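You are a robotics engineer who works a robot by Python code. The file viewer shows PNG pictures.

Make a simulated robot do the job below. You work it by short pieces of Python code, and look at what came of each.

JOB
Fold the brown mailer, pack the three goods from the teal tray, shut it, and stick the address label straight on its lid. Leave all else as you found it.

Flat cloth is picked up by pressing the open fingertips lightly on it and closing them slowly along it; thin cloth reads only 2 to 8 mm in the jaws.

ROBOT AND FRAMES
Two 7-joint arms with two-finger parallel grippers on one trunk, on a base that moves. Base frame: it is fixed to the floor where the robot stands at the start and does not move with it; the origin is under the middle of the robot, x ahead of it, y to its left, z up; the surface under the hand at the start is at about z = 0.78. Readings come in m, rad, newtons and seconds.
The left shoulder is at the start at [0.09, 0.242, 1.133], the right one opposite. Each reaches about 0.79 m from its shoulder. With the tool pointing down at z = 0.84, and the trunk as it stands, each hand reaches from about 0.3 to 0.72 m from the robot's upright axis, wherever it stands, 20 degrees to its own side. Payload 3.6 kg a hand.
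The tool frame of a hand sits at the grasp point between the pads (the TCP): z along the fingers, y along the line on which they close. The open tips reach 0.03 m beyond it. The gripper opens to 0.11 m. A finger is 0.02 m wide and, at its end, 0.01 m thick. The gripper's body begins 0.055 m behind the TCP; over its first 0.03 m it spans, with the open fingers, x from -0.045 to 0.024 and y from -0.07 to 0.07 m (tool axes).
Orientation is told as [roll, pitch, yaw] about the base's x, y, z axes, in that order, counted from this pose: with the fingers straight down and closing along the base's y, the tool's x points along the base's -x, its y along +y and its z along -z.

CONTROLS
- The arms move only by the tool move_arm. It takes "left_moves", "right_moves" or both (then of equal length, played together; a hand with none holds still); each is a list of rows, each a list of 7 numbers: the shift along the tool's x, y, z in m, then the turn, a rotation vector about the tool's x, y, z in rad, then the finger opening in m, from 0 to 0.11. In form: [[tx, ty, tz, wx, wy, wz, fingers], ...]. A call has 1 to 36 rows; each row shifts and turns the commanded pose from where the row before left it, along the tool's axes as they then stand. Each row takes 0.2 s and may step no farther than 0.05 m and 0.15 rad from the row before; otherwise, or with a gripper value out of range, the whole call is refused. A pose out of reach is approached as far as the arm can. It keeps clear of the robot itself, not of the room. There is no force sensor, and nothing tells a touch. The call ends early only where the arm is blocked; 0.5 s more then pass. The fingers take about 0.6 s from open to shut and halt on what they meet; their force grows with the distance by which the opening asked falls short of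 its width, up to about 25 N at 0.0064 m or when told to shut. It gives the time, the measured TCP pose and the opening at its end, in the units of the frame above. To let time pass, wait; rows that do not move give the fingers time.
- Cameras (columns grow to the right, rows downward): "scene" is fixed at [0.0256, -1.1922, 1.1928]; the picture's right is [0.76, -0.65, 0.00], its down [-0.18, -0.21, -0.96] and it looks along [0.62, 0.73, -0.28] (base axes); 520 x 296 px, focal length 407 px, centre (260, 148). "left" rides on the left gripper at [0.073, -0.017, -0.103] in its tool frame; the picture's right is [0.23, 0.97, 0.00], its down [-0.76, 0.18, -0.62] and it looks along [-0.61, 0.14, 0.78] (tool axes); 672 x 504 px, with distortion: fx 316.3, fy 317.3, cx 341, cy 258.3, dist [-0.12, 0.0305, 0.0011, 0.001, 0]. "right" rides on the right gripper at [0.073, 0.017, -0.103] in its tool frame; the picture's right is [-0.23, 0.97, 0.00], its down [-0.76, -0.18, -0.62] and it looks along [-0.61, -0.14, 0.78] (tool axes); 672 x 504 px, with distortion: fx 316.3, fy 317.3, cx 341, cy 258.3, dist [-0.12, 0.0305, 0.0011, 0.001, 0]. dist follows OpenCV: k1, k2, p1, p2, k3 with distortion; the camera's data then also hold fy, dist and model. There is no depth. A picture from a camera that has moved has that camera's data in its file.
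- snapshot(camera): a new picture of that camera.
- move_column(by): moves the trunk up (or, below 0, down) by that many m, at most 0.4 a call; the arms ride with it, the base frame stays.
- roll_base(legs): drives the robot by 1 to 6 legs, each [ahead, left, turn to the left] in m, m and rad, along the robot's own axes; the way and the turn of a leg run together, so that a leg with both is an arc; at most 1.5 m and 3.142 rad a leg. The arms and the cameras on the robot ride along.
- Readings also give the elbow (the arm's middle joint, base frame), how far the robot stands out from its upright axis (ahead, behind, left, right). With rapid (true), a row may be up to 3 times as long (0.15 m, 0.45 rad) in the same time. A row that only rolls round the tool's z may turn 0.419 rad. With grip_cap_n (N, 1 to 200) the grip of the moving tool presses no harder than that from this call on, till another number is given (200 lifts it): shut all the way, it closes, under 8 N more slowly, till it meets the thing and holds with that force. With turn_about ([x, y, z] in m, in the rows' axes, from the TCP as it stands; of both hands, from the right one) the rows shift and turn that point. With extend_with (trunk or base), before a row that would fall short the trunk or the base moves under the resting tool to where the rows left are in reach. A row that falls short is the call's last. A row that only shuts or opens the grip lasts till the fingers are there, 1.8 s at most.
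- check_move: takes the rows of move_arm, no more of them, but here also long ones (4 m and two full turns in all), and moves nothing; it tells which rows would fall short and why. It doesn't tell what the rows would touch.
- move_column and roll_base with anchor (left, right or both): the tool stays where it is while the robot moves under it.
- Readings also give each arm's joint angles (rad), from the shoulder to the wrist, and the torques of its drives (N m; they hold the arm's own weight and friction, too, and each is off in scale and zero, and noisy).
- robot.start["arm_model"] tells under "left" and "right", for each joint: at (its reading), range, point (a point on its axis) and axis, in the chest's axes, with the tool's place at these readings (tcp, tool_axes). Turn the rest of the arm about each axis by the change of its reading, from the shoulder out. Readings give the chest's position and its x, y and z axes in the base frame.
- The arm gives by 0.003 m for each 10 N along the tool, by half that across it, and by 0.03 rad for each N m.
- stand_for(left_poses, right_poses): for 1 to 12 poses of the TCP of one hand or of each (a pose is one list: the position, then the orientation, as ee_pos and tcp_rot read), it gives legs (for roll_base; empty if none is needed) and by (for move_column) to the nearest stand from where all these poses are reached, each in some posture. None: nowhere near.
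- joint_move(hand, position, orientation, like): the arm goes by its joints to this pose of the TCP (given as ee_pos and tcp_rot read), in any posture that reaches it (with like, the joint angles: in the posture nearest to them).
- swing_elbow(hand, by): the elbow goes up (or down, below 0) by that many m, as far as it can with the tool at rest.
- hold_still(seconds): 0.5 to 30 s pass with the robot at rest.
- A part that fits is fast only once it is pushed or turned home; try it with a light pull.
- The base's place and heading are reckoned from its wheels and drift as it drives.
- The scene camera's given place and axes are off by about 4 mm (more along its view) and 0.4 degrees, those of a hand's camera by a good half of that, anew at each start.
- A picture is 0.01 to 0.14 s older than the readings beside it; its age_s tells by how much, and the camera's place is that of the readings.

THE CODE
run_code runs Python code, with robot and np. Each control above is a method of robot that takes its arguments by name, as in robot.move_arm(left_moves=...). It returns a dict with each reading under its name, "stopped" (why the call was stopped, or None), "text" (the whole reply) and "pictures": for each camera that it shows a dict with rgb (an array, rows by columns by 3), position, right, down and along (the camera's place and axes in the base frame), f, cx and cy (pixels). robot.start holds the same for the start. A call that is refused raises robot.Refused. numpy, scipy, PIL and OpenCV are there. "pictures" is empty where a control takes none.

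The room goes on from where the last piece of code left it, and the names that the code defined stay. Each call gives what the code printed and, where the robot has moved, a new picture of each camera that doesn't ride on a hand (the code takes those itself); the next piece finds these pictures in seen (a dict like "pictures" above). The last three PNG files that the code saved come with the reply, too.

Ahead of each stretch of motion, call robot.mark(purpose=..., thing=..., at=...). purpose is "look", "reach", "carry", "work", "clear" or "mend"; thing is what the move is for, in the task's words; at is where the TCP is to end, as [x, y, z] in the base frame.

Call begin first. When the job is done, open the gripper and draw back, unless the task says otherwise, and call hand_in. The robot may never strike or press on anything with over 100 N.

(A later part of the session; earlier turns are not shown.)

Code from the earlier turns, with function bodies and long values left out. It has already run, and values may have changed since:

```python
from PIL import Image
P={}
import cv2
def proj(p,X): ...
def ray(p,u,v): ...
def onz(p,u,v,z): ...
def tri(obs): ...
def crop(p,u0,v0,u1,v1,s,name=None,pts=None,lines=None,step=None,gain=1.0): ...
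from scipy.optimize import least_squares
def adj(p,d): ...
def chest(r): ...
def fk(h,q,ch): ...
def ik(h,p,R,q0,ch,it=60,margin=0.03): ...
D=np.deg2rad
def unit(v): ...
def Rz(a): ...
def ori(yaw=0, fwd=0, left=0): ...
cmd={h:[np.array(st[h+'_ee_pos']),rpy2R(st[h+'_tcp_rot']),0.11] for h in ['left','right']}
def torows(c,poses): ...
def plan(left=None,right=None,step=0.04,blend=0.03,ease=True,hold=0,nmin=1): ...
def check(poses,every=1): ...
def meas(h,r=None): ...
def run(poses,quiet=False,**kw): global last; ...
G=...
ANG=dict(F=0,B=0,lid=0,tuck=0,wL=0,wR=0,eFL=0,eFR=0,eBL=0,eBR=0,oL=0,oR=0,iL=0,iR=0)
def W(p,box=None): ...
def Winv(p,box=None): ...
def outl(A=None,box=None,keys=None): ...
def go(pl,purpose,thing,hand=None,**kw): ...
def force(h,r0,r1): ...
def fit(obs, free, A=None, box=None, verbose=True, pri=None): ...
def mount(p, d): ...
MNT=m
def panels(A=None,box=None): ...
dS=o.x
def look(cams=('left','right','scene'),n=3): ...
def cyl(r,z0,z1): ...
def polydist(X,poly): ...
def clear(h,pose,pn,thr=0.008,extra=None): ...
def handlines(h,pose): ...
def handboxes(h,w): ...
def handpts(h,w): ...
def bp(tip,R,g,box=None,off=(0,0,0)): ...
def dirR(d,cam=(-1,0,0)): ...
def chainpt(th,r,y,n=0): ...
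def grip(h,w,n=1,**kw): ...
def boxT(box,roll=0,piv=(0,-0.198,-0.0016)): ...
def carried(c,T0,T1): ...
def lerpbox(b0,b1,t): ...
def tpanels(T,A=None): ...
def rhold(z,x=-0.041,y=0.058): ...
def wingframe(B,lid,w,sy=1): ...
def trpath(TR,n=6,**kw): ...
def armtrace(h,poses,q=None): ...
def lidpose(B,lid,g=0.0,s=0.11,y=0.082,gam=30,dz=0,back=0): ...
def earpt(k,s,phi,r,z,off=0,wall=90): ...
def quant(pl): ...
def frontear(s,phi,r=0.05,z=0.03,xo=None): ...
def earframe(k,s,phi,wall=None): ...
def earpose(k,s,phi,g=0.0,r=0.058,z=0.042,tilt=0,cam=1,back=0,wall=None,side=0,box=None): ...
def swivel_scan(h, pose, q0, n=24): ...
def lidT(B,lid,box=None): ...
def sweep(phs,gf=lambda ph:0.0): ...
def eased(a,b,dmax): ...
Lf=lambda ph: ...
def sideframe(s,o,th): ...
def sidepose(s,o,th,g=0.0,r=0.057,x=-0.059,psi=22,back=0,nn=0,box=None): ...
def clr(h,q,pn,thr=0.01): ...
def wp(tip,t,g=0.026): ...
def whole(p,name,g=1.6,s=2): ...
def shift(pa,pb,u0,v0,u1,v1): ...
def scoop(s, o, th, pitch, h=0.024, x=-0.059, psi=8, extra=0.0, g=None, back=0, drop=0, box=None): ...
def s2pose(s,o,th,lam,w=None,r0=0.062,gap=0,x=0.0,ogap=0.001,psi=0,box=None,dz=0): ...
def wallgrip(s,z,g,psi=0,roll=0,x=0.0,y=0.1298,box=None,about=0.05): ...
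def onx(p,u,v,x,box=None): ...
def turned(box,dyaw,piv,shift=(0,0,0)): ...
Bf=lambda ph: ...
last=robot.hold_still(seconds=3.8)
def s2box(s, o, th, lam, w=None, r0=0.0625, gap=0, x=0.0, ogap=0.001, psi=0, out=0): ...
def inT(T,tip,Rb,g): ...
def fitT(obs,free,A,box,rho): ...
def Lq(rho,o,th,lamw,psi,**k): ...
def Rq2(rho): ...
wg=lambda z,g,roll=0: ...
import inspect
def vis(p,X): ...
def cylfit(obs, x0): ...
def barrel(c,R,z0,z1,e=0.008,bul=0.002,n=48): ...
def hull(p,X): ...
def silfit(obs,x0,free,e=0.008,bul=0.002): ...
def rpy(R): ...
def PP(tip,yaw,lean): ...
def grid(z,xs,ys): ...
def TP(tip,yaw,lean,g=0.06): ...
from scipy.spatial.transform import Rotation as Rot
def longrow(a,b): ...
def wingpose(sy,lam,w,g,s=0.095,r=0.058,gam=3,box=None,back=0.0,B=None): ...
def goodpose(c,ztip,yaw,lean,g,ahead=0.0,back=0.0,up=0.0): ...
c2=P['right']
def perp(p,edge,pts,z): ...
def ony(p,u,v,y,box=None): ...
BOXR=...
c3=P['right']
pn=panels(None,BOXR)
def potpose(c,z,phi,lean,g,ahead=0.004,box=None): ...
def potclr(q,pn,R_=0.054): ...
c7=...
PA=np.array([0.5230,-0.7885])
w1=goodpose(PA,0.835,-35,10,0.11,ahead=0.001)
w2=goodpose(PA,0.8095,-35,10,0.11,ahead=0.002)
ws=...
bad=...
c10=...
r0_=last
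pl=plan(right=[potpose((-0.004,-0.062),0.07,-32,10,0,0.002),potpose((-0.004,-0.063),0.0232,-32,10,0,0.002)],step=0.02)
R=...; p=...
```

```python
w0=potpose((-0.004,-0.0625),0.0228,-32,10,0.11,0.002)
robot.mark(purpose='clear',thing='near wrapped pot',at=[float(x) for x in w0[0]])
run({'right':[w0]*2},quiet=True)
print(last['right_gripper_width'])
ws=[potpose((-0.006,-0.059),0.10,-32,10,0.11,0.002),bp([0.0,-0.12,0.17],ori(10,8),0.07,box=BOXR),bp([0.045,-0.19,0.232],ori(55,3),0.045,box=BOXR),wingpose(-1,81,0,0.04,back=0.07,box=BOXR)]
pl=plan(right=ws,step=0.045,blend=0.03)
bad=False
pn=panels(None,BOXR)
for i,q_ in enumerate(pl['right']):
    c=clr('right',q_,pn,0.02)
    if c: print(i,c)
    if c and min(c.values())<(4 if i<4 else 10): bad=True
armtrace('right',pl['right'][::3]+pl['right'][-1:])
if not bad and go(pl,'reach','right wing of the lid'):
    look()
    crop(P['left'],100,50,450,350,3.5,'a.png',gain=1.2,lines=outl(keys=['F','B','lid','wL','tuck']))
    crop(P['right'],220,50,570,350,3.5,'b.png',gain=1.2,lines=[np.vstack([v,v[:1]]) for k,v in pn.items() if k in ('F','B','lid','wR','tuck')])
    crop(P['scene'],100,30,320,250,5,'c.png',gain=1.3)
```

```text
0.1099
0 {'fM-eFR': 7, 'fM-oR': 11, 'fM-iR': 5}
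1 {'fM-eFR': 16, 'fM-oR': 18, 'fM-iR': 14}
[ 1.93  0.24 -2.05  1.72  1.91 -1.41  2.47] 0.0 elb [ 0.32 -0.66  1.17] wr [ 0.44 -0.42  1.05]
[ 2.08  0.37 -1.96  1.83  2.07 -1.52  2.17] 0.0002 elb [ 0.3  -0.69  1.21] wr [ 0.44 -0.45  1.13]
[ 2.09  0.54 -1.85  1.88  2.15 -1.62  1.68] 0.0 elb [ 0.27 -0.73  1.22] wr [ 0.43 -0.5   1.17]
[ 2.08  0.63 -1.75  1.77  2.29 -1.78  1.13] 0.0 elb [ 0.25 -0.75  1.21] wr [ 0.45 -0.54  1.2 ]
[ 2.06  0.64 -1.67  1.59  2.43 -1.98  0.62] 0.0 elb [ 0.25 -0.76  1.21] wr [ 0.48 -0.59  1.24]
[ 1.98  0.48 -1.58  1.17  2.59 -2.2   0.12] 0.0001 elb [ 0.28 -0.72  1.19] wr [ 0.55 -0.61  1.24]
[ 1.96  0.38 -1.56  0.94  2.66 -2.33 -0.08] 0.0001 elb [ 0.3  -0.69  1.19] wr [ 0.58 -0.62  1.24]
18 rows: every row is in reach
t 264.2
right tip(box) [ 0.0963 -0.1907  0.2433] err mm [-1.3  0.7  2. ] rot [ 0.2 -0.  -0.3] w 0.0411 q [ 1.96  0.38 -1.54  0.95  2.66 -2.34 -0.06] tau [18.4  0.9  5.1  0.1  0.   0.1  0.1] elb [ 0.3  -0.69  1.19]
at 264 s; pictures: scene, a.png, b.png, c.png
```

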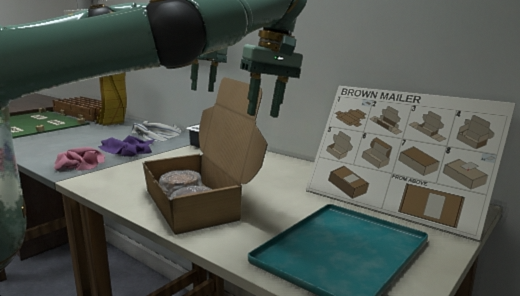

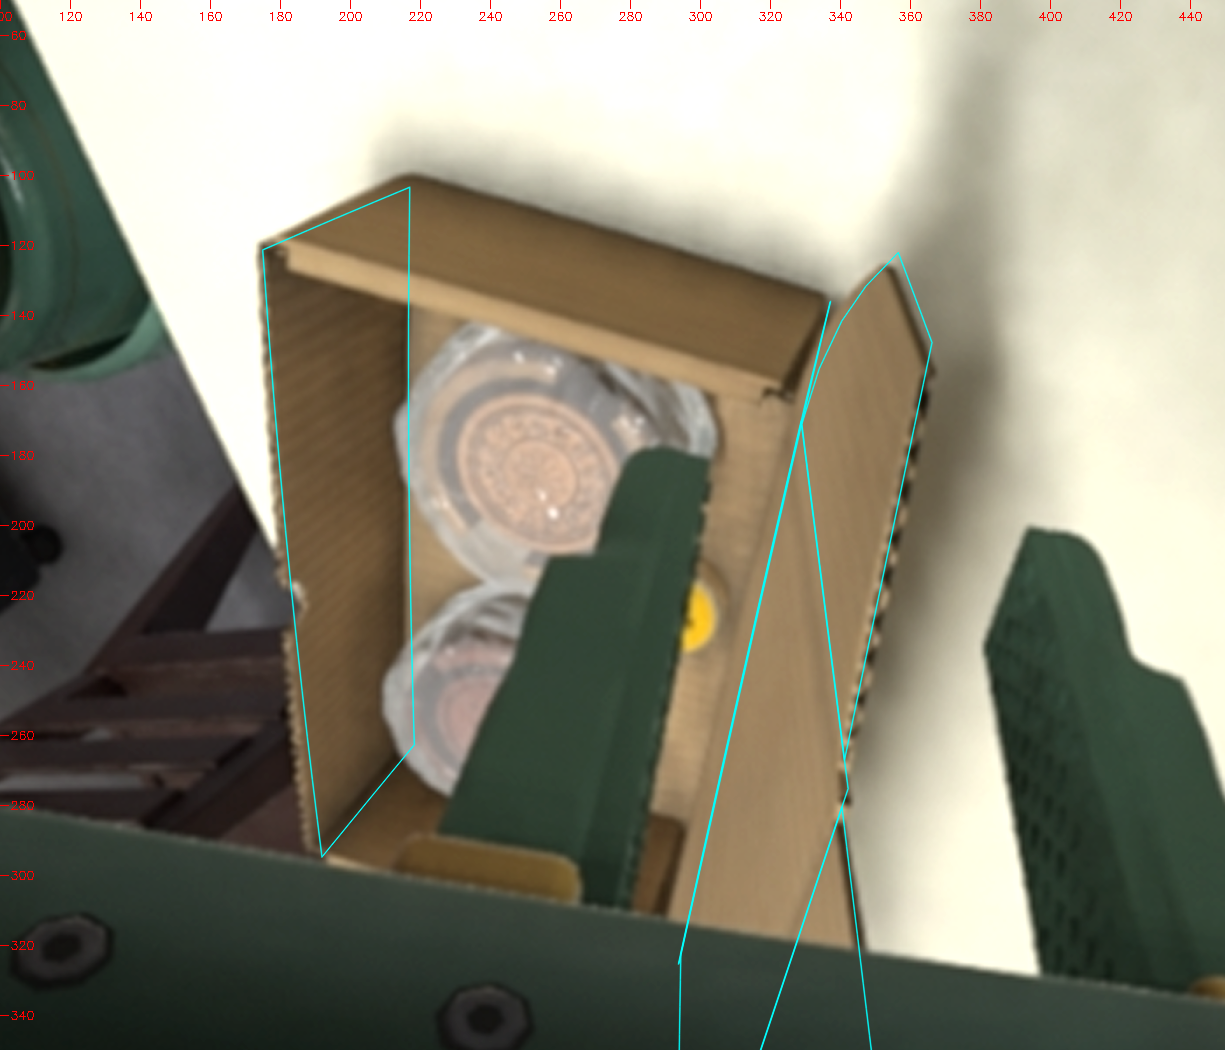

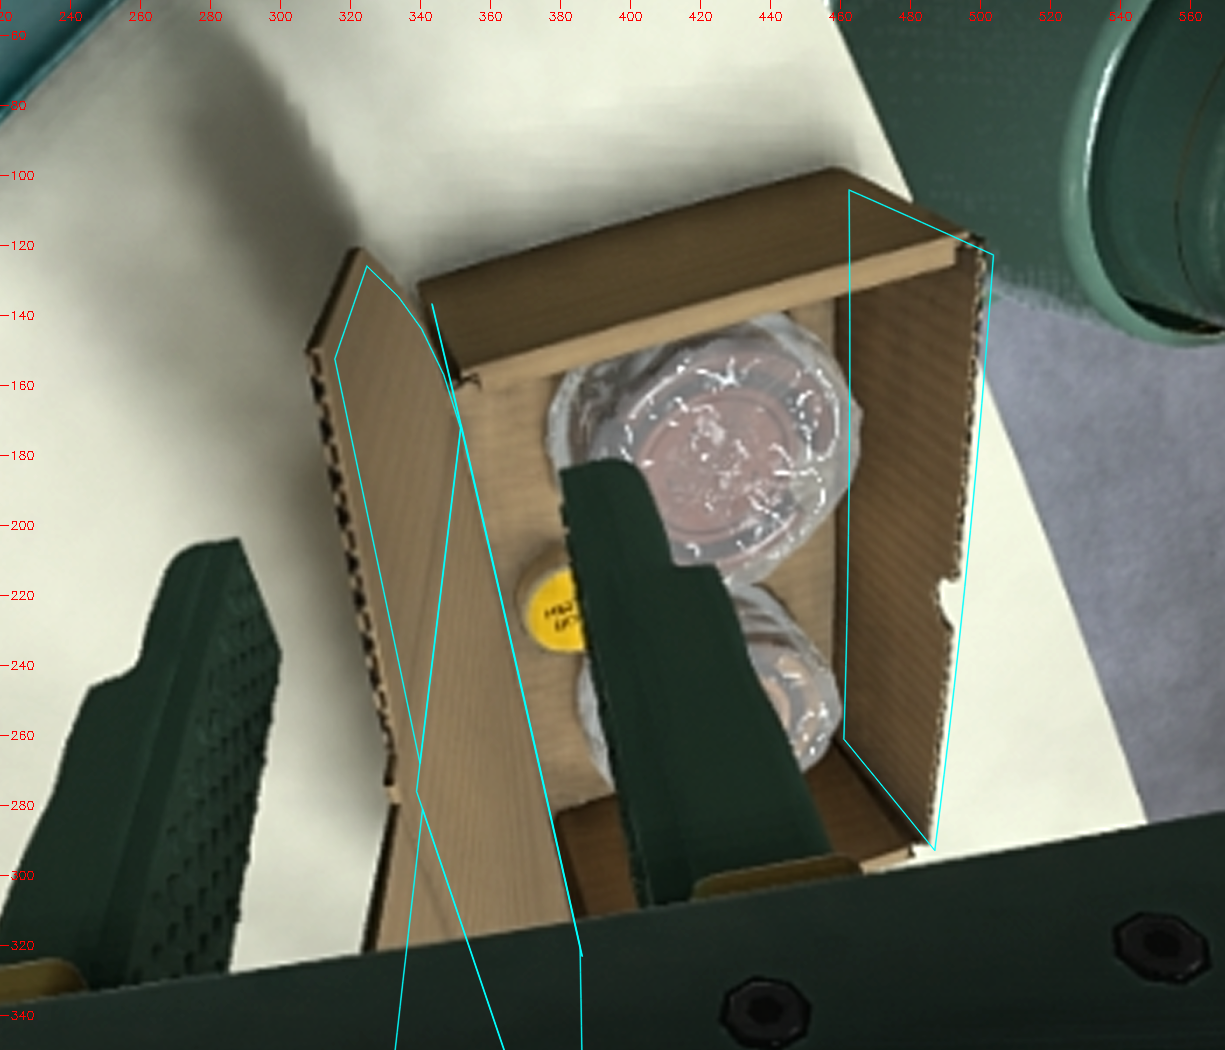

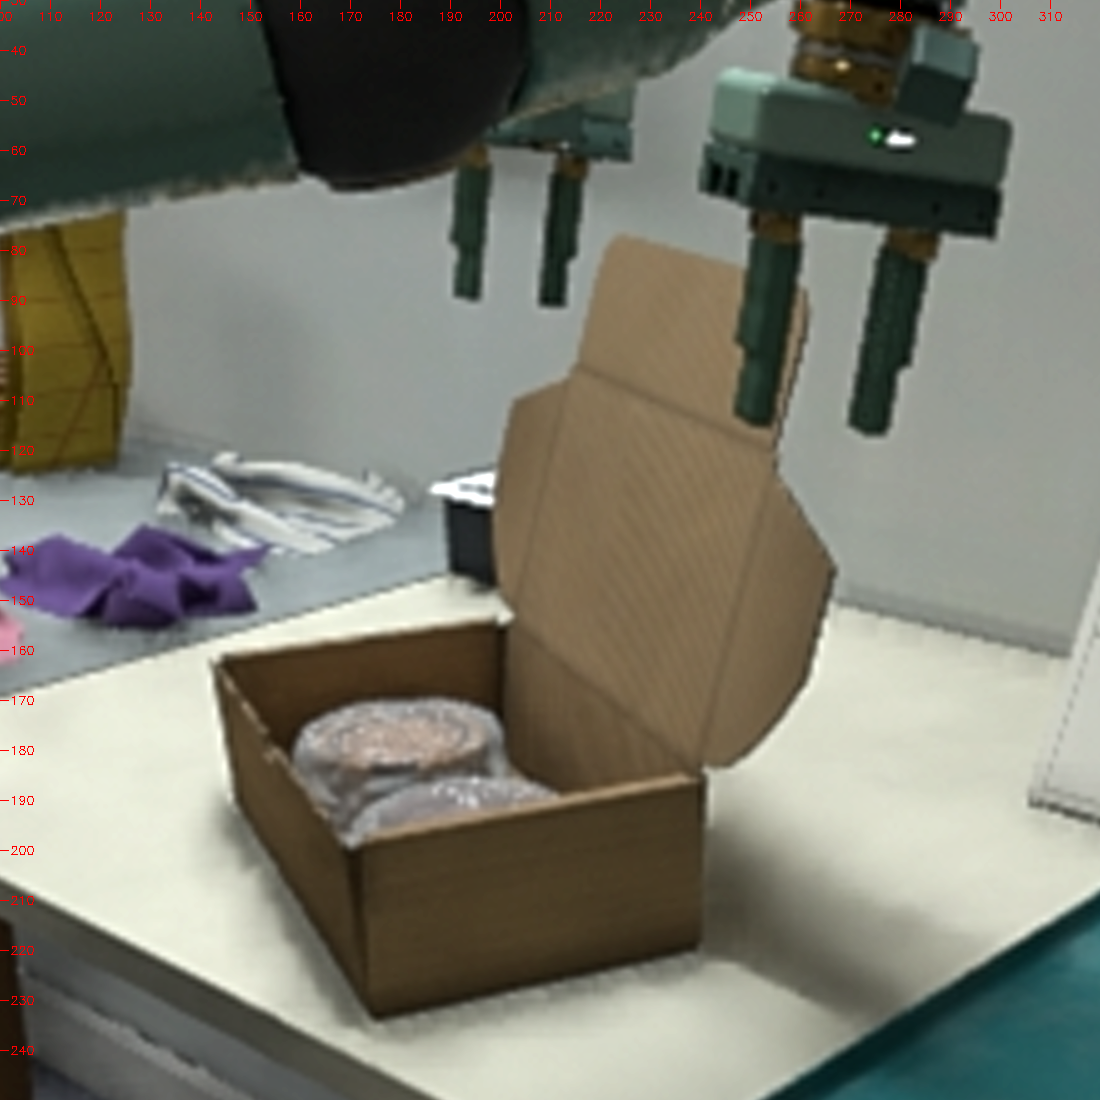

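```python
cl=P['left'];cr=P['right'];S3=P['scene']
crop(cl,300,110,390,300,6,'a.png',gain=1.3)
crop(cr,290,110,380,300,6,'b.png',gain=1.3)
ims=[crop(cl,165,90,235,140,8,gain=1.5),crop(cr,440,90,510,140,8,gain=1.5)]
ims2=[crop(cl,165,255,235,305,8,gain=1.5),crop(cr,440,255,510,305,8,gain=1.5)]
Image.fromarray(np.vstack([np.hstack(ims),np.hstack(ims2)])).save('c.png')
```

```text
at 264 s; pictures: a.png, b.png, c.png
```

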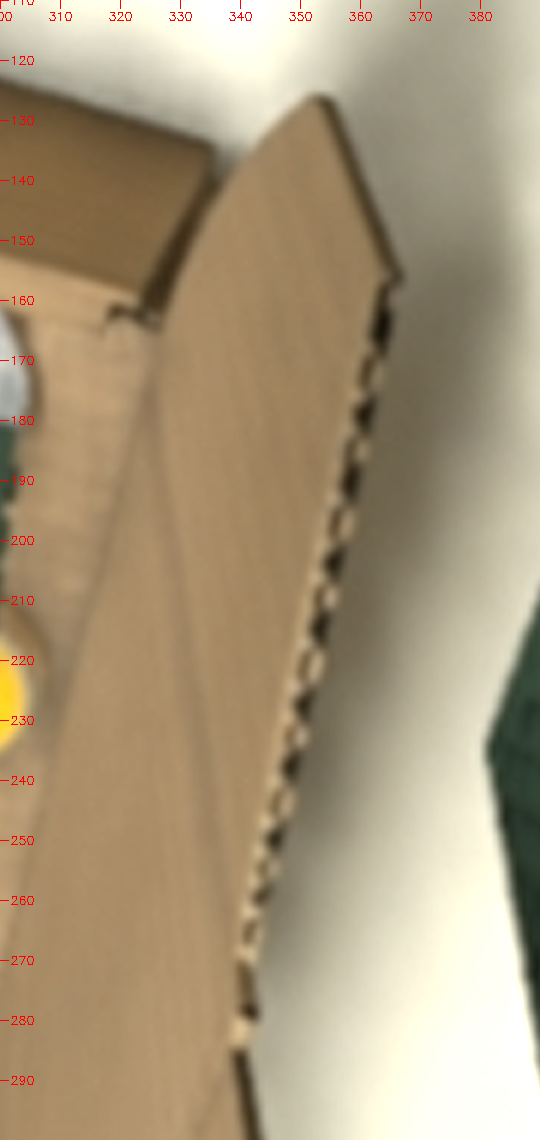

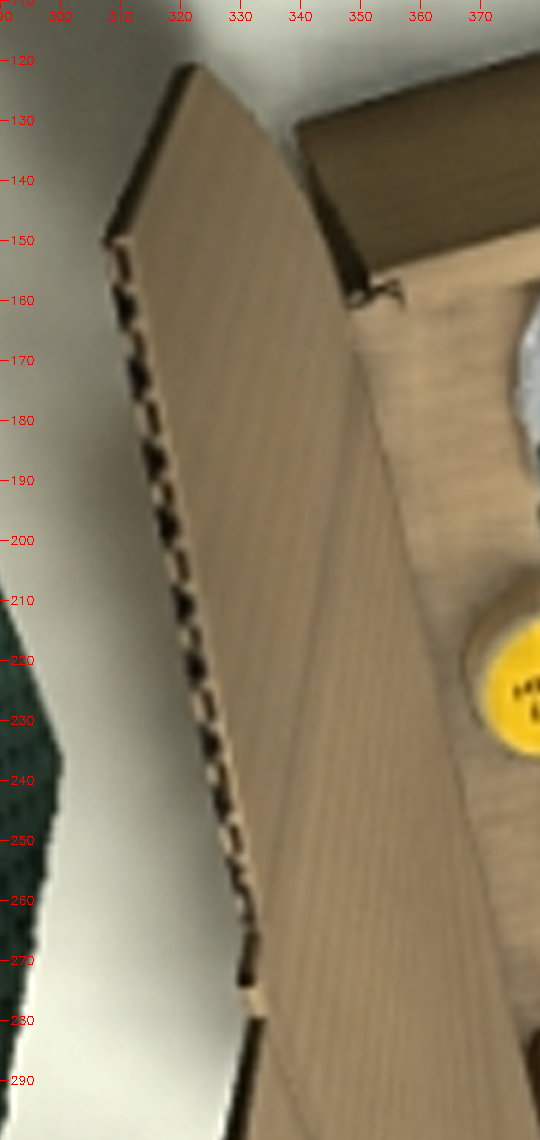

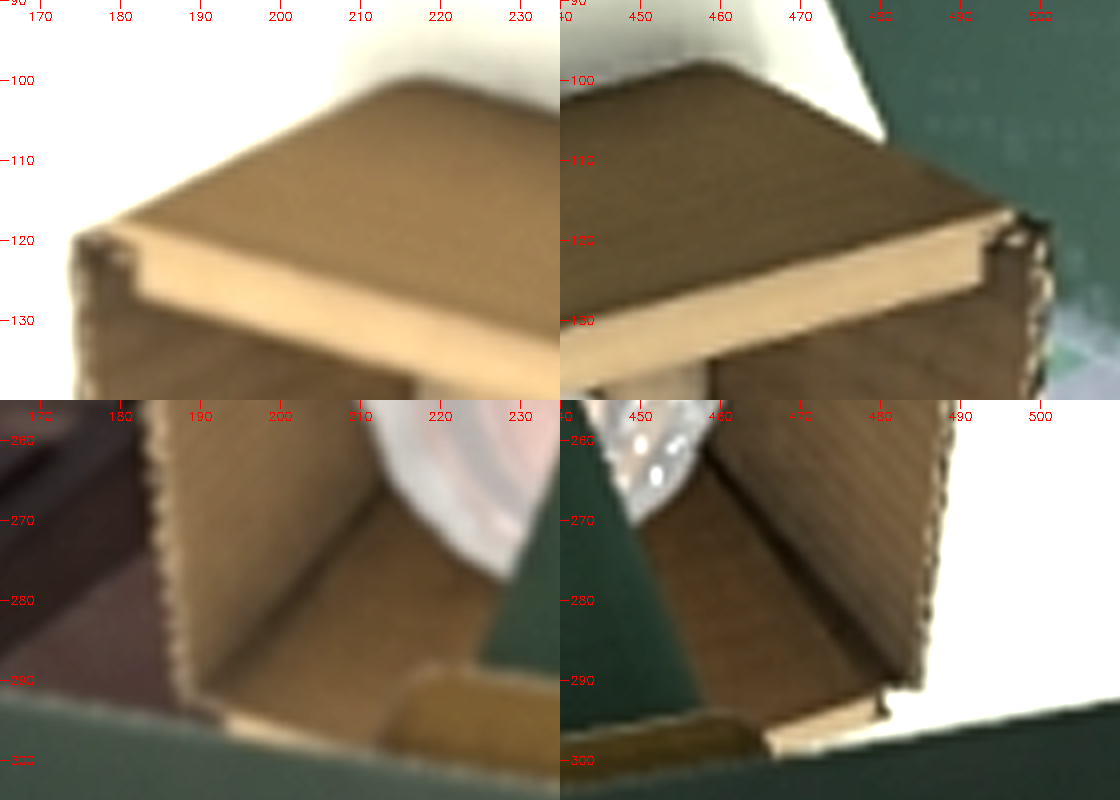

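```python
oL=[(cl,('F',2),175.3,120),(cl,('F',1),188,292.5),(cl,(-0.0699,0.1275,0.081),182,127),(cl,(0.0699,0.1275,0.081),317.5,165),(cl,(-0.075,0.1368,-0.0013),216,100.5),(cl,(0.075,0.1368,-0.0013),335.5,134.5),(cl,('lid',2),341,280),(cl,('lid',0,3),310,233),(cl,('lid',0,3),303,270)]
oR=[(cr,('F',1),500,118.5),(cr,('F',2),484.5,291),(cr,(-0.0699,-0.1275,0.081),492.8,125.5),(cr,(0.0699,-0.1275,0.081),357,161),(cr,(-0.075,-0.1368,-0.0013),460,98.5),(cr,(0.075,-0.1368,-0.0013),339,131),(cr,('lid',1),331,274.5),(cr,('lid',0,3),362,220),(cr,('lid',0,3),373,275)]
AL,BL0=fit(oL,['x','y','z','yaw','F','B','lid'])
AR,BR0=fit(oR,['x','y','z','yaw','F','B','lid'],box=BOXR)
def inlid(p,u,v,A,box):
    T=lidT(A['B'],A['lid'],box);o=T[:3,:3].T@(p['position']-T[:3,3]);d=T[:3,:3].T@np.asarray(ray(p,u,v)).ravel();return (o-d*o[2]/d[2]).round(4)
print('L',[inlid(cl,*uv,AL,BL0) for uv in ((340.7,270.5),(365.3,156.5),(353.5,126),(339.7,285))])
print('R',[inlid(cr,*uv,AR,BR0) for uv in ((331.7,265.5),(309.5,150),(322,120.7),(332.5,279.5))])
print(tri([(cr,309.5,150),(S3,266.5,143.8)]),tri([(cl,365.3,156.5),(S3,202.5,110)]))
for nm,p,uv,su,A,b in (('R',cr,(309.5,150),(266.5,143.8),AR,BR0),('L',cl,(365.3,156.5),(202.5,110),AL,BL0)):
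    X=tri([(p,*uv),(S3,*su)])[0];T=lidT(A['B'],A['lid'],b);print(nm,(T[:3,:3].T@(X-T[:3,3])).round(4))
```

```text
c [ 0.4891 -0.39    0.7842] yaw -14.09 {'F': np.float64(86.8), 'B': np.float64(85.2), 'lid': np.float64(-10.5)} res [[-0.5, 0.7], [0.0, 0.9], [0.8, 0.6], [-2.1, 1.9], [0.6, -2.4], [1.3, -0.9], [0.1, -0.7], [-1.1, 0.0], [1.0, 0.0]]
c [ 0.4895 -0.3968  0.7852] yaw -13.9 {'F': np.float64(86.7), 'B': np.float64(86.1), 'lid': np.float64(-11.4)} res [[0.3, 0.9], [0.4, 1.2], [-0.8, 0.6], [1.6, 2.0], [-0.6, -2.2], [-0.7, -1.4], [-0.1, -0.8], [-1.0, 0.0], [0.9, 0.0]]
L [array([0.1383, 0.1252, 0.    ]), array([0.1106, 0.194 , 0.    ]), array([0.0581, 0.1934, 0.    ]), array([0.1461, 0.1195, 0.    ])]
R [array([ 0.1383, -0.1247,  0.    ]), array([ 0.1084, -0.1929,  0.    ]), array([ 0.0569, -0.1925,  0.    ]), array([ 0.1457, -0.119 ,  0.    ])]
(array([ 0.54756276, -0.61077905,  0.97291949]), [array([2.6, 0.7]), array([0.7, 0.1])]) (array([ 0.64333872, -0.22698803,  0.97283998]), [array([-1.2, -0.9]), array([ 0.3, -0.1])])
R [ 0.1125 -0.1937  0.0026]
L [0.1138 0.1957 0.0018]
at 264 s; pictures: none, as the robot has not moved
```

```python
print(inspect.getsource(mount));print(MNT);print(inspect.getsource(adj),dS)
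G['lw']=0.1247
def rotcam(p,w):
    q=dict(p);M=np.array([p['right'],p['down'],p['along']]).T;M2=M@Rot.from_rotvec(np.radians(w)).as_matrix()
    q['right'],q['down'],q['along']=M2.T;return q
o2=[(c2,(0.0737,-0.129,0),177,166),(c2,(0.0699,0.129,0),500.5,92),(c2,('lid',0),171.5,255),(c2,('lid',3),538,187),(c2,(0.0699,0.1285,0.081),549,175.5),(c2,(0.0699,-0.1285,0.081),158,252)]
o7=[(c7,(0.0699,-0.129,0),51.5,112),(c7,('F',2),536,49),(c7,(-0.0699,0.1285,0.081),518,69)]
o10=[(c10,('F',1),153,164),(c10,(-0.0699,-0.1285,0.081),167,173)]
o3=[(c3,('F',1),174,97),(c3,(-0.0699,-0.1285,0.081),200,109),(c3,(0.0699,-0.129,0),406,163),(c3,(-0.0699,-0.129,0),245.5,32.5)]
def fixo(o): return [(p,(w if isinstance(w[0],str) or abs(abs(w[1])-0.1275)>1e-6 else (w[0],np.sign(w[1])*0.1285,w[2])),u,v) for p,w,u,v in o]
allR=fixo(oR)+o2+o7+o10+o3;allL=fixo(oL)
def resid(obs,w,A,b):
    pn_=panels(A,b);r=[]
    for p,wh,uu,vv in obs:
        p=rotcam(p,w)
        if isinstance(wh[0],str) and len(wh)==3:
            q=proj(p,np.linspace(pn_[wh[0]][wh[1]],pn_[wh[0]][wh[2]],30));i=min(np.argmin(np.linalg.norm(q-[uu,vv],axis=1)),28)
            t=unit(q[i+1]-q[i]);r+=[t[0]*(vv-q[i][1])-t[1]*(uu-q[i][0]),0]
        else:
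            X=pn_[wh[0]][wh[1]] if isinstance(wh[0],str) else W(wh,b)
            r+=list(proj(p,X)[0]-[uu,vv])
    return r
def un(v): return dict(ANG,F=86.8+v[4],B=85.5+v[5],lid=-11+v[6]),dict(c=np.array([0.4893,-0.3903,0.784])+v[:3]/1000,yaw=-14+v[3])
f=lambda v:np.r_[resid(allR,v[7:10],*un(v)),resid(allL,v[10:13],*un(v)),v[7:13]*1.0,v[2]*0.5]
o=least_squares(f,np.zeros(13));print(un(o.x)[1],{k:round(un(o.x)[0][k],1) for k in ('F','B','lid')},o.x[7:].round(2));print(f(o.x)[:-7].reshape(-1,2).round(1).tolist())
```

```text
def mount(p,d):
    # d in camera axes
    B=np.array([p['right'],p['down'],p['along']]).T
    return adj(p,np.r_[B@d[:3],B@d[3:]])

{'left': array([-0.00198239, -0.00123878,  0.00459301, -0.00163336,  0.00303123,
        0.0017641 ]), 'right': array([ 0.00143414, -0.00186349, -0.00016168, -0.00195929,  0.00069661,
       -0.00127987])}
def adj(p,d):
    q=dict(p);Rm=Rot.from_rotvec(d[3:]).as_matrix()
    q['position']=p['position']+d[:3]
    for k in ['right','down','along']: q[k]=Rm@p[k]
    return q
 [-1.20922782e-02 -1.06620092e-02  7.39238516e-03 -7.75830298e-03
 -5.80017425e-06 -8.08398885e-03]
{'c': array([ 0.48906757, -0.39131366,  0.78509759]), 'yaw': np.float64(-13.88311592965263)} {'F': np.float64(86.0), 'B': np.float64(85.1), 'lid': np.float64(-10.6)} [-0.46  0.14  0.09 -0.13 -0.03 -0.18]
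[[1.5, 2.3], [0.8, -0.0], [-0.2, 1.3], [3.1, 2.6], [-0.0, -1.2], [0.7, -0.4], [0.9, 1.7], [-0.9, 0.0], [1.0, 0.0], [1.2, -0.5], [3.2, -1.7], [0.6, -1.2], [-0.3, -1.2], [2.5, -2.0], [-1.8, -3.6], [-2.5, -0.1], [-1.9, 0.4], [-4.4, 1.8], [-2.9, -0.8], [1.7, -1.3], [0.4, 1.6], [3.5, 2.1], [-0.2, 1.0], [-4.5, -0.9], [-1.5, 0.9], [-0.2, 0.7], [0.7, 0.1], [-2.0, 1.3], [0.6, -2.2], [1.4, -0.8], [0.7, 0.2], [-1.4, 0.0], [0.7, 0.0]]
at 264 s; pictures: none, as the robot has not moved
```

```python
BOX=dict(c=np.array([0.4892,-0.391,0.7845]),yaw=-13.95);ANG.update(F=86,B=85.1,lid=-10.6)
src=inspect.getsource(panels).replace("[(0,0.002),(0.02,0.009),(0.04,0.025),(0.056,0.044),(0.072,0.068),(0.072,0.112),(0,0.137)]","[(0,0.002),(0.02,0.006),(0.04,0.019),(0.056,0.036),(0.069,0.0575),(0.069,0.110),(0,0.138)]")
exec(src)
def tuckframe(lam,th,B=87):
    o=np.array([G['a'],0,-0.0013])+G['hb']*np.array([np.cos(D(B)),0,np.sin(D(B))])
    o=o+G['ld']*np.array([np.cos(D(lam)),0,np.sin(D(lam))]);a=lam+th
    return o,np.array([np.cos(D(a)),0,np.sin(D(a))]),np.array([-np.sin(D(a)),0,np.cos(D(a))])
def tuckpose(sy,lam,th,g,r=0.04,y=0.10,gam=0,cs=1,back=0.0,B=87,off=0.0,box=None):
    o,t,n=tuckframe(lam,th,B);ey=np.array([0,sy,0.]);dd=np.cos(D(gam))*ey+np.sin(D(gam))*t
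    return bp(o+r*t+y*ey+back*dd+off*n,dirR(-dd,cs*t),g,box=box)
qL=np.array([1.95,0.49,-2.19,2.38,1.06,-1.8,2.84])
for cs in (1,-1):
  for gam in (0,15):
    print('cs',cs,'gam',gam)
    a=wingpose(1,137,98,0,s=0.088,r=0.055,B=87,back=0.05)
    b=tuckpose(1,137,0,0.03,gam=gam,cs=cs,back=0.04)
    sv=list(cmd['left']);cmd['left']=list(a);pl=plan(left=[b]);cmd['left']=sv
    q=qL.copy();ch=chest(last)
    for p,R,g in pl['left']: q,e=ik('left',p,R,q,ch)
    print(len(pl['left']),'rows')
    armtrace('left',[tuckpose(1,lam,th,0,gam=gam,cs=cs) for lam,th in ((137,0),(137,25),(137,50),(137,75),(145,95),(158,98))],q)
```

```text
cs 1 gam 0
18 rows
[ 0.64  0.83 -0.52  1.87  2.71 -1.21  1.34] 0.0 elb [0.3  0.12 0.94] wr [ 0.51 -0.07  0.99]
[ 0.53  0.75 -0.4   1.88  2.63 -1.29  0.97] 0.0002 elb [0.28 0.11 0.92] wr [ 0.5  -0.06  0.97]
[ 0.46  0.65 -0.3   1.86  2.57 -1.41  0.59] 0.0001 elb [0.26 0.09 0.89] wr [ 0.5  -0.06  0.96]
[ 0.43  0.53 -0.21  1.8   2.53 -1.55  0.22] 0.0001 elb [0.26 0.06 0.88] wr [ 0.51 -0.07  0.94]
[ 0.39  0.4  -0.12  1.73  2.49 -1.71 -0.23] 0.0 elb [0.24 0.03 0.86] wr [ 0.51 -0.07  0.91]
[ 0.34  0.32 -0.06  1.66  2.47 -1.83 -0.54] 0.0 elb [0.23 0.01 0.84] wr [ 0.5  -0.06  0.88]
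cs 1 gam 15
16 rows
[ 1.01  1.16 -1.04  2.1   2.66 -0.65  1.16] 0.0 elb [0.31 0.18 1.04] wr [ 0.47 -0.06  1.03]
[ 0.71  1.13 -0.82  2.12  2.69 -0.6   0.57] 0.0 elb [0.28 0.18 1.01] wr [ 0.45 -0.06  0.99]
[ 0.45  0.99 -0.6   2.06  2.71 -0.7   0.07] 0.0 elb [0.26 0.16 0.96] wr [ 0.45 -0.06  0.95]
[ 0.35  0.79 -0.46  1.92  2.72 -0.94 -0.33] 0.0 elb [0.24 0.13 0.91] wr [ 0.46 -0.06  0.91]
[ 0.32  0.59 -0.36  1.71  2.76 -1.29 -0.74] 0.0 elb [0.23 0.08 0.87] wr [ 0.48 -0.07  0.86]
[ 0.33  0.49 -0.32  1.55  2.8  -1.52 -0.99] 0.0001 elb [0.23 0.05 0.86] wr [ 0.49 -0.07  0.82]
cs -1 gam 0
18 rows
[ 2.08  0.9  -2.54  1.97 -2.04 -1.02  2.97] 0.0313 elb [0.39 0.12 1.17] wr [ 0.48 -0.07  0.98]
[ 2.06  0.89 -2.53  1.88 -2.18 -1.13  2.79] 0.0001 elb [0.39 0.11 1.17] wr [ 0.5  -0.06  0.97]
[ 1.96  0.91 -2.45  1.86 -2.24 -1.11  2.36] 0.0001 elb [0.39 0.12 1.15] wr [ 0.5  -0.06  0.96]
[ 1.86  0.91 -2.36  1.8  -2.3  -1.11  1.95] 0.0001 elb [0.39 0.12 1.13] wr [ 0.51 -0.07  0.94]
[ 1.71  0.91 -2.26  1.73 -2.36 -1.11  1.47] 0.0 elb [0.39 0.11 1.1 ] wr [ 0.51 -0.07  0.91]
[ 1.59  0.89 -2.2   1.66 -2.39 -1.14  1.16] 0.0 elb [0.39 0.11 1.08] wr [ 0.5  -0.06  0.88]
cs -1 gam 15
17 rows
[ 0.89  1.12 -0.89  2.1  -0.93  0.7   0.9 ] 0.0 elb [0.3  0.17 1.03] wr [ 0.47 -0.06  1.03]
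[ 0.63  1.09 -0.72  2.12 -0.87  0.64  0.34] 0.0 elb [0.28 0.17 1.  ] wr [ 0.45 -0.06  0.99]
[ 0.41  0.95 -0.55  2.06 -0.87  0.74 -0.25] 0.0 elb [0.25 0.16 0.95] wr [ 0.45 -0.06  0.95]
[ 0.34  0.78 -0.45  1.92 -0.94  0.95 -0.82] 0.0 elb [0.24 0.13 0.91] wr [ 0.46 -0.06  0.91]
[ 0.35  0.63 -0.41  1.71 -1.02  1.25 -1.49] 0.0002 elb [0.24 0.09 0.88] wr [ 0.48 -0.07  0.86]
[ 0.37  0.57 -0.44  1.55 -1.09  1.44 -1.92] 0.0 elb [0.24 0.07 0.87] wr [ 0.49 -0.07  0.82]
at 264 s; pictures: none, as the robot has not moved
```

```python
ch=chest(last)
q0=np.array([2.0,0.85,-2.4,1.95,1.0,1.05,0.0])
for gam in (0,10):
    print(gam);armtrace('left',[tuckpose(1,137,0,0,gam=gam,cs=-1,back=0.05,r=0.045,y=0.105)]+[tuckpose(1,lam,th,0,gam=gam,cs=-1,r=0.045,y=0.105) for lam,th in ((137,0),(137,25),(137,50),(137,75),(145,99),(156,99))],q0)
sw=swivel_scan('left',tuckpose(1,156,99,0,cs=-1,r=0.045,y=0.105),[1.59,0.89,-2.2,1.66,0.75,1.14,-1.98])
for q in sw[::3]: print(q.round(2),fk('left',q,ch)[2][3].round(2))
a=wingpose(1,137,98,0.02,s=0.088,r=0.055,B=87,back=0.05);a=(a[0]+Rz(BOX['yaw'])@np.array([0,0.06,0]),a[1],0.02)
qa,_=ik('left',a[0],a[1],qL,ch)
b=tuckpose(1,137,0,0.03,cs=-1,back=0.05,r=0.045,y=0.105);qb,_=ik('left',b[0],b[1],q0,ch)
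print(qa.round(2),qb.round(2))
pn2=panels(dict(B=87,lid=50,wL=90,wR=90))
for t in np.linspace(0,1,11):
    p,R=fk('left',qa+(qb-qa)*t,ch)[:2];print(round(t,1),Winv(p+0.03*R[:,2]).round(3),clr('left',(p,R,0.03),pn2,0.04))
```

```text
0
[ 2.09  1.05 -2.48  1.82  0.11  1.24 -0.35] 0.0 elb [0.36 0.15 1.16] wr [ 0.52 -0.01  0.99]
[ 2.04  0.96 -2.41  1.89  0.25  1.08 -0.38] 0.0 elb [0.38 0.13 1.16] wr [ 0.51 -0.06  0.99]
[ 1.91  1.02 -2.3   1.9   0.17  1.04 -0.77] 0.0002 elb [0.37 0.14 1.14] wr [ 0.5  -0.06  0.98]
[ 1.77  1.03 -2.17  1.87  0.1   1.02 -1.18] 0.0001 elb [0.37 0.14 1.12] wr [ 0.5  -0.06  0.96]
[ 1.64  1.02 -2.05  1.81  0.02  1.03 -1.58] 0.0001 elb [0.37 0.14 1.1 ] wr [ 0.5  -0.06  0.94]
[ 1.45  0.99 -1.9   1.71 -0.08  1.07 -2.13] 0.0 elb [0.37 0.13 1.06] wr [ 0.51 -0.06  0.91]
[ 1.36  0.97 -1.86  1.66 -0.12  1.09 -2.36] 0.0 elb [0.36 0.13 1.05] wr [ 0.51 -0.06  0.88]
10
[ 2.25  1.17 -2.54  2.    0.12  0.92 -0.16] 0.0001 elb [0.33 0.18 1.17] wr [ 0.49 -0.01  1.02]
[ 2.12  1.06 -2.42  2.04  0.31  0.77 -0.24] 0.0001 elb [0.36 0.15 1.17] wr [ 0.48 -0.06  1.02]
[ 1.89  1.14 -2.23  2.06  0.29  0.74 -0.73] 0.0 elb [0.34 0.17 1.13] wr [ 0.46 -0.05  0.99]
[ 1.65  1.14 -2.06  2.    0.26  0.8  -1.25] 0.0 elb [0.34 0.17 1.1 ] wr [ 0.46 -0.05  0.95]
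[ 1.46  1.09 -1.92  1.89  0.19  0.93 -1.72] 0.0 elb [0.35 0.15 1.07] wr [ 0.47 -0.06  0.92]
[ 1.27  0.98 -1.78  1.68  0.02  1.13 -2.29] 0.0 elb [0.35 0.13 1.03] wr [ 0.49 -0.06  0.87]
[ 1.19  0.93 -1.74  1.59 -0.06  1.22 -2.52] 0.0 elb [0.35 0.12 1.01] wr [ 0.49 -0.06  0.84]
[ 0.42  0.62 -0.38  1.66 -1.36  1.47 -1.67] [0.25 0.08 0.89]
[ 0.5   0.75 -0.57  1.66 -1.14  1.33 -1.73] [0.27 0.11 0.91]
[ 0.61  0.85 -0.78  1.66 -0.93  1.22 -1.81] [0.29 0.12 0.94]
[ 0.75  0.92 -1.01  1.66 -0.73  1.15 -1.92] [0.31 0.13 0.96]
[ 0.91  0.96 -1.24  1.66 -0.55  1.1  -2.03] [0.32 0.14 0.99]
[ 1.08  0.98 -1.47  1.66 -0.38  1.08 -2.15] [0.34 0.14 1.01]
[ 1.25  0.98 -1.71  1.66 -0.21  1.08 -2.28] [0.35 0.13 1.03]
[ 1.42  0.96 -1.95  1.66 -0.05  1.1  -2.42] [0.37 0.13 1.05]
[ 1.58  0.91 -2.18  1.66  0.11  1.14 -2.56] [0.38 0.11 1.08]
[ 1.71  0.83 -2.4   1.66  0.26  1.22 -2.72] [0.4 0.1 1.1]
[ 1.97  0.73 -2.13  2.48  1.09 -1.79  2.65] [ 2.09  1.05 -2.48  1.82  0.11  1.24 -0.35]
0.0 [-0.034  0.169  0.12 ] {'fM-eFL': 36, 'fM-lid': 37, 'fM-wL': 18, 'fM-oL': 35, 'fM-iL': 37, 'fM-tuck': 36, 'body-tuck': 0}
0.1 [-0.028  0.155  0.099] {'fP-eFL': 40, 'fP-oL': 36, 'fM-eFL': 13, 'fM-wL': 3, 'fM-oL': 13, 'fM-iL': 13, 'body-lid': 30, 'body-wL': 36, 'body-tuck': 1, 'wrist-tuck': 33}
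0.2 [-0.022  0.138  0.086] {'fP-eFL': 22, 'fP-eBL': 36, 'fP-wL': 27, 'fP-oL': 18, 'fP-iL': 24, 'fM-F': 37, 'fM-eFL': 7, 'fM-eBL': 37, 'fM-wL': 0, 'fM-oL': 10, 'fM-iL': 4, 'body-lid': 18, 'body-wL': 23, 'body-tuck': 4, 'wrist-tuck': 28}
0.3 [-0.015  0.121  0.083] {'fP-eFL': 6, 'fP-eBL': 20, 'fP-wL': 7, 'fP-oL': 0, 'fP-iL': 5, 'fM-F': 37, 'fM-eFL': 18, 'fM-wL': 2, 'fM-oL': 21, 'fM-iL': 16, 'body-lid': 10, 'body-wL': 14, 'body-tuck': 6, 'wrist-tuck': 26}
0.4 [-0.01   0.107  0.087] {'fP-eFL': 12, 'fP-eBL': 13, 'fP-lid': 34, 'fP-wL': 0, 'fP-oL': 3, 'fP-iL': 0, 'fM-eFL': 27, 'fM-wL': 4, 'fM-oL': 30, 'fM-iL': 25, 'fM-F': 39, 'fM-lid': 39, 'fM-tuck': 40, 'body-lid': 5, 'body-wL': 10, 'body-tuck': 5, 'wrist-tuck': 29}
0.5 [-0.008  0.097  0.099] {'fP-eFL': 30, 'fP-eBL': 25, 'fP-lid': 18, 'fP-wL': 0, 'fP-oL': 20, 'fP-iL': 15, 'fM-eFL': 35, 'fM-wL': 3, 'fM-oL': 37, 'fM-iL': 33, 'fM-lid': 34, 'fM-tuck': 36, 'body-lid': 11, 'body-wL': 15, 'body-tuck': 4, 'wrist-tuck': 39}
0.6 [-0.011  0.094  0.116] {'fP-lid': 4, 'fP-wL': 0, 'fP-oL': 38, 'fP-iL': 35, 'fP-tuck': 33, 'fM-lid': 30, 'fM-wL': 1, 'fM-tuck': 32, 'body-lid': 23, 'body-wL': 27, 'body-tuck': 11}
0.7 [-0.017  0.098  0.136] {'fP-lid': 0, 'fP-wL': 0, 'fP-tuck': 22, 'fM-lid': 27, 'fM-wL': 2, 'fM-tuck': 28, 'body-tuck': 29}
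0.8 [-0.029  0.109  0.159] {'fP-lid': 0, 'fP-wL': 0, 'fP-tuck': 6, 'fM-lid': 26, 'fM-wL': 9, 'fM-tuck': 24}
0.9 [-0.043  0.129  0.183] {'fP-lid': 7, 'fP-wL': 11, 'fP-tuck': 11, 'fM-lid': 27, 'fM-wL': 24, 'fM-tuck': 22}
1.0 [-0.059  0.155  0.208] {'fP-tuck': 38, 'fM-tuck': 39}
at 264 s; pictures: none, as the robot has not moved
```

```python
WS,WR_=0.088,0.055
def wp2(sy,lam,w,g,B=85.5,**k): return wingpose(sy,lam,w,g,s=WS,r=WR_,B=B,**k)
pl=plan(left=[wp2(1,76,0,0.03,back=0.035),wp2(1,76,0,0.022)],right=[wp2(-1,76,0,0.03,back=0.035),wp2(-1,76,0,0.022)],step=0.025)
pn=panels()
for h in pl:
    for i,q_ in enumerate(pl[h]): print(h,i,clr(h,q_,pn,0.012))
if go(pl,'reach','the two wings of the lid',grip_cap_n=8):
    look(('left','right'))
    ims=[crop(P['left'],200,60,480,340,3,gain=1.3,lines=outl(keys=['B','lid','wL'])),crop(P['right'],200,60,480,340,3,gain=1.3,lines=outl(keys=['B','lid','wR']))]
    Image.fromarray(np.hstack(ims)).save('a.png')
```

```text
left 0 {}
left 1 {}
left 2 {'fP-wL': 10}
left 3 {'fP-wL': 9}
left 4 {'fP-wL': 8}
right 0 {}
right 1 {}
right 2 {'fM-wR': 10}
right 3 {'fM-wR': 9}
right 4 {'fM-wR': 8}
5 rows: every row is in reach
t 265.6
left tip(box) [0.1038 0.1789 0.1647] err mm [ 0.9 -1.3  0.9] rot [ 0.4 -0.2  0. ] w 0.0244 q [ 1.87  0.26 -1.71  0.76  2.65 -2.2  -0.31] tau [24.2 -0.1  0.2 -0.9  0.   0.  -0.1] elb [ 0.45 -0.08  1.16]
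right tip(box) [ 0.103  -0.1784  0.1631] err mm [ 0.6  1.2 -0.7] rot [-0.2 -0.2 -0.1] w 0.0229 q [ 1.81  0.34 -1.53  0.9   2.56 -2.26 -0.14] tau [19.3  0.4  4.9  0.2  0.2 -0.1  0.1] elb [ 0.31 -0.68  1.14]
at 266 s; pictures: scene, a.png
```

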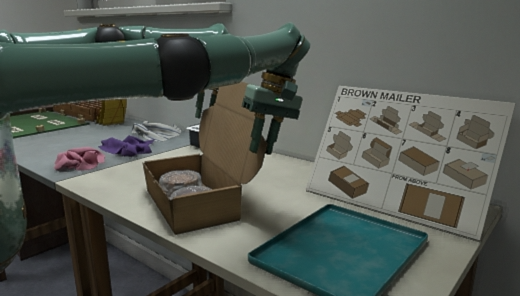

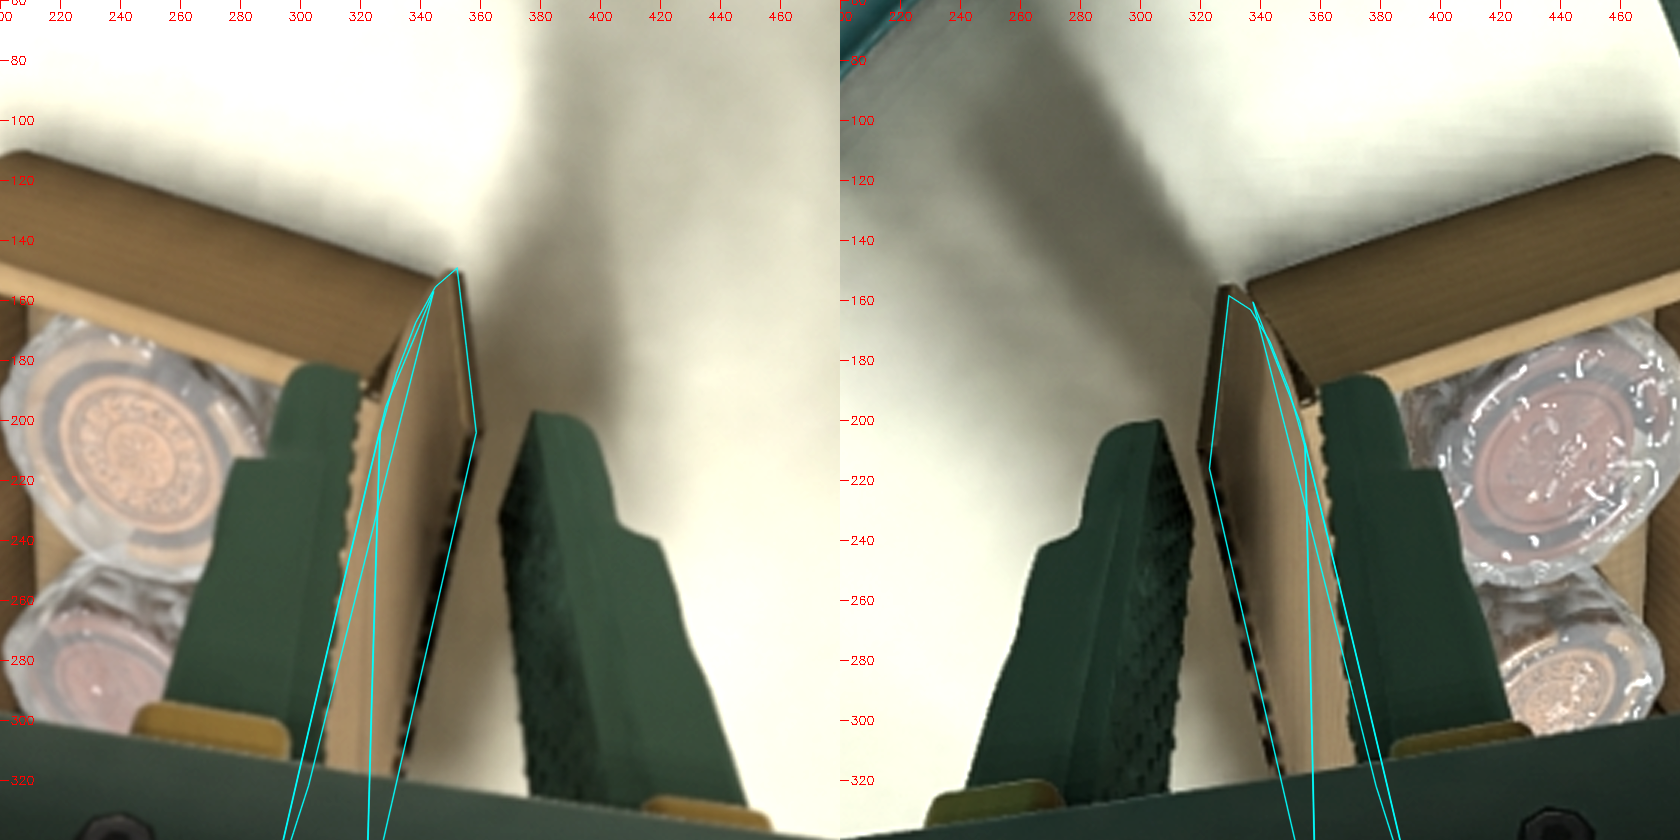

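```python
RW={'left':0.054,'right':0.053};SW={'left':0.089,'right':0.0875};SY={'left':1,'right':-1}
def wq(h,lam,w,g=0.0,B=86,dr=0.0,**k): return wingpose(SY[h],lam,w,g,s=SW[h],r=RW[h]+dr,B=B,**k)
robot.mark(purpose='reach',thing='the two wings of the lid',at=[float(x) for x in cmd['right'][0]])
run({h:[(cmd[h][0],cmd[h][1],0.0)]*3 for h in SY},grip_cap_n=8)
print(last['left_gripper_width'],last['right_gripper_width'])
if max(last['left_gripper_width'],last['right_gripper_width'])>0.004: 
    last=robot.hold_still(seconds=0.5);print(last['left_gripper_width'],last['right_gripper_width'])
ws_=eased(0,97,7.5);print(np.round(ws_,1))
lam=lambda w:76+3*min(w,75)/75+9*max(0,(w-75)/22)**2
pl={h:[wq(h,lam(w),w,B=85.5+w/97*0.7,dr=0.001*max(0,1-w/20)) for w in ws_] for h in SY}
for h in pl:
    R_=np.array(torows(cmd[h],pl[h]));print(h,np.linalg.norm(R_[:,:3],axis=1).max(),np.linalg.norm(R_[:,3:6],axis=1).max())
check(pl)
```

```text
t 267.5
left tip(box) [0.1045 0.1778 0.1644] err mm [ 1.4 -2.5  0.6] rot [ 0.2  0.  -0.2] w 0.0026 q [ 1.87  0.26 -1.71  0.75  2.65 -2.2  -0.32] tau [25.2 -1.   0.4 -1.3  0.   0.1 -0.1] elb [ 0.45 -0.08  1.16]
right tip(box) [ 0.103  -0.1788  0.1634] err mm [ 0.5  0.7 -0.4] rot [ 0.  -0.1 -0.3] w 0.0027 q [ 1.81  0.34 -1.53  0.89  2.57 -2.27 -0.13] tau [17.8 -0.1  4.8  0.7  0.5  0.2  0.1] elb [ 0.31 -0.68  1.14]
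0.0026 0.0027
[ 3.5 10.6 17.7 24.8 31.9 38.9 46.  53.1 60.2 67.3 74.3 81.4 88.5 94.2
 97. ]
left 0.009553950693416177 0.13177504084669753
right 0.00941131693276907 0.13177504084669747
15 rows: every row is in reach
at 268 s; pictures: scene
```

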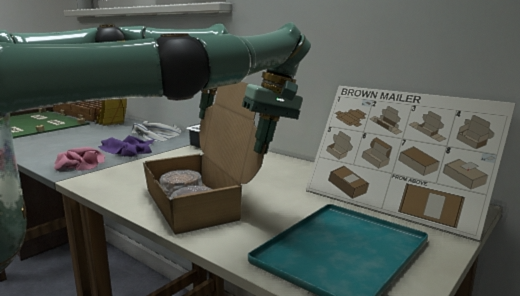

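```python
RW['left']=0.0533
pl={h:[wq(h,lam(w),w,B=85.5+w/97*0.7,dr=(0.0017 if h=='left' else 0.001)*max(0,1-w/30)) for w in ws_] for h in SY}
r0_=last
if go(pl,'work','fold the two wings of the lid inward'):
    ANG.update(B=86.2,lid=88-86.2,wL=97,wR=97)
    print(force('left',r0_,last),force('right',r0_,last))
    look()
    crop(P['left'],0,0,672,400,2,'a.png',gain=1.3,lines=outl(keys=['B','lid','wL','wR','iL','iR','F']));crop(P['right'],0,0,672,400,2,'b.png',gain=1.3,lines=outl(keys=['B','lid','wL','wR','iL','iR','F']))
    crop(P['scene'],100,30,320,250,5,'c.png',gain=1.3)
```

```text
15 rows: every row is in reach
t 271.1
left tip(box) [0.0309 0.1161 0.1692] err mm [-0.1 -2.2 -0.1] rot [0.1 0.2 0.1] w 0.0028 q [ 2.24  0.38 -2.1   1.58  2.44 -1.49  1.54] tau [20.6 -0.7  2.1 -3.3  0.1  0.4 -0.2] elb [ 0.42 -0.04  1.25]
right tip(box) [ 0.0301 -0.1189  0.1691] err mm [-0.8 -0.5  1.3] rot [ 0.2 -0.  -0.3] w 0.0027 q [ 2.14  0.45 -1.95  1.62  2.36 -1.61  1.71] tau [16.3  0.2  7.3 -1.2  0.3  0.5  0.1] elb [ 0.28 -0.71  1.23]
[-1.08924006  2.03258079  0.32187884] [-2.77291277 -1.57770808 -3.42189712]
at 271 s; pictures: scene, a.png, b.png, c.png
```

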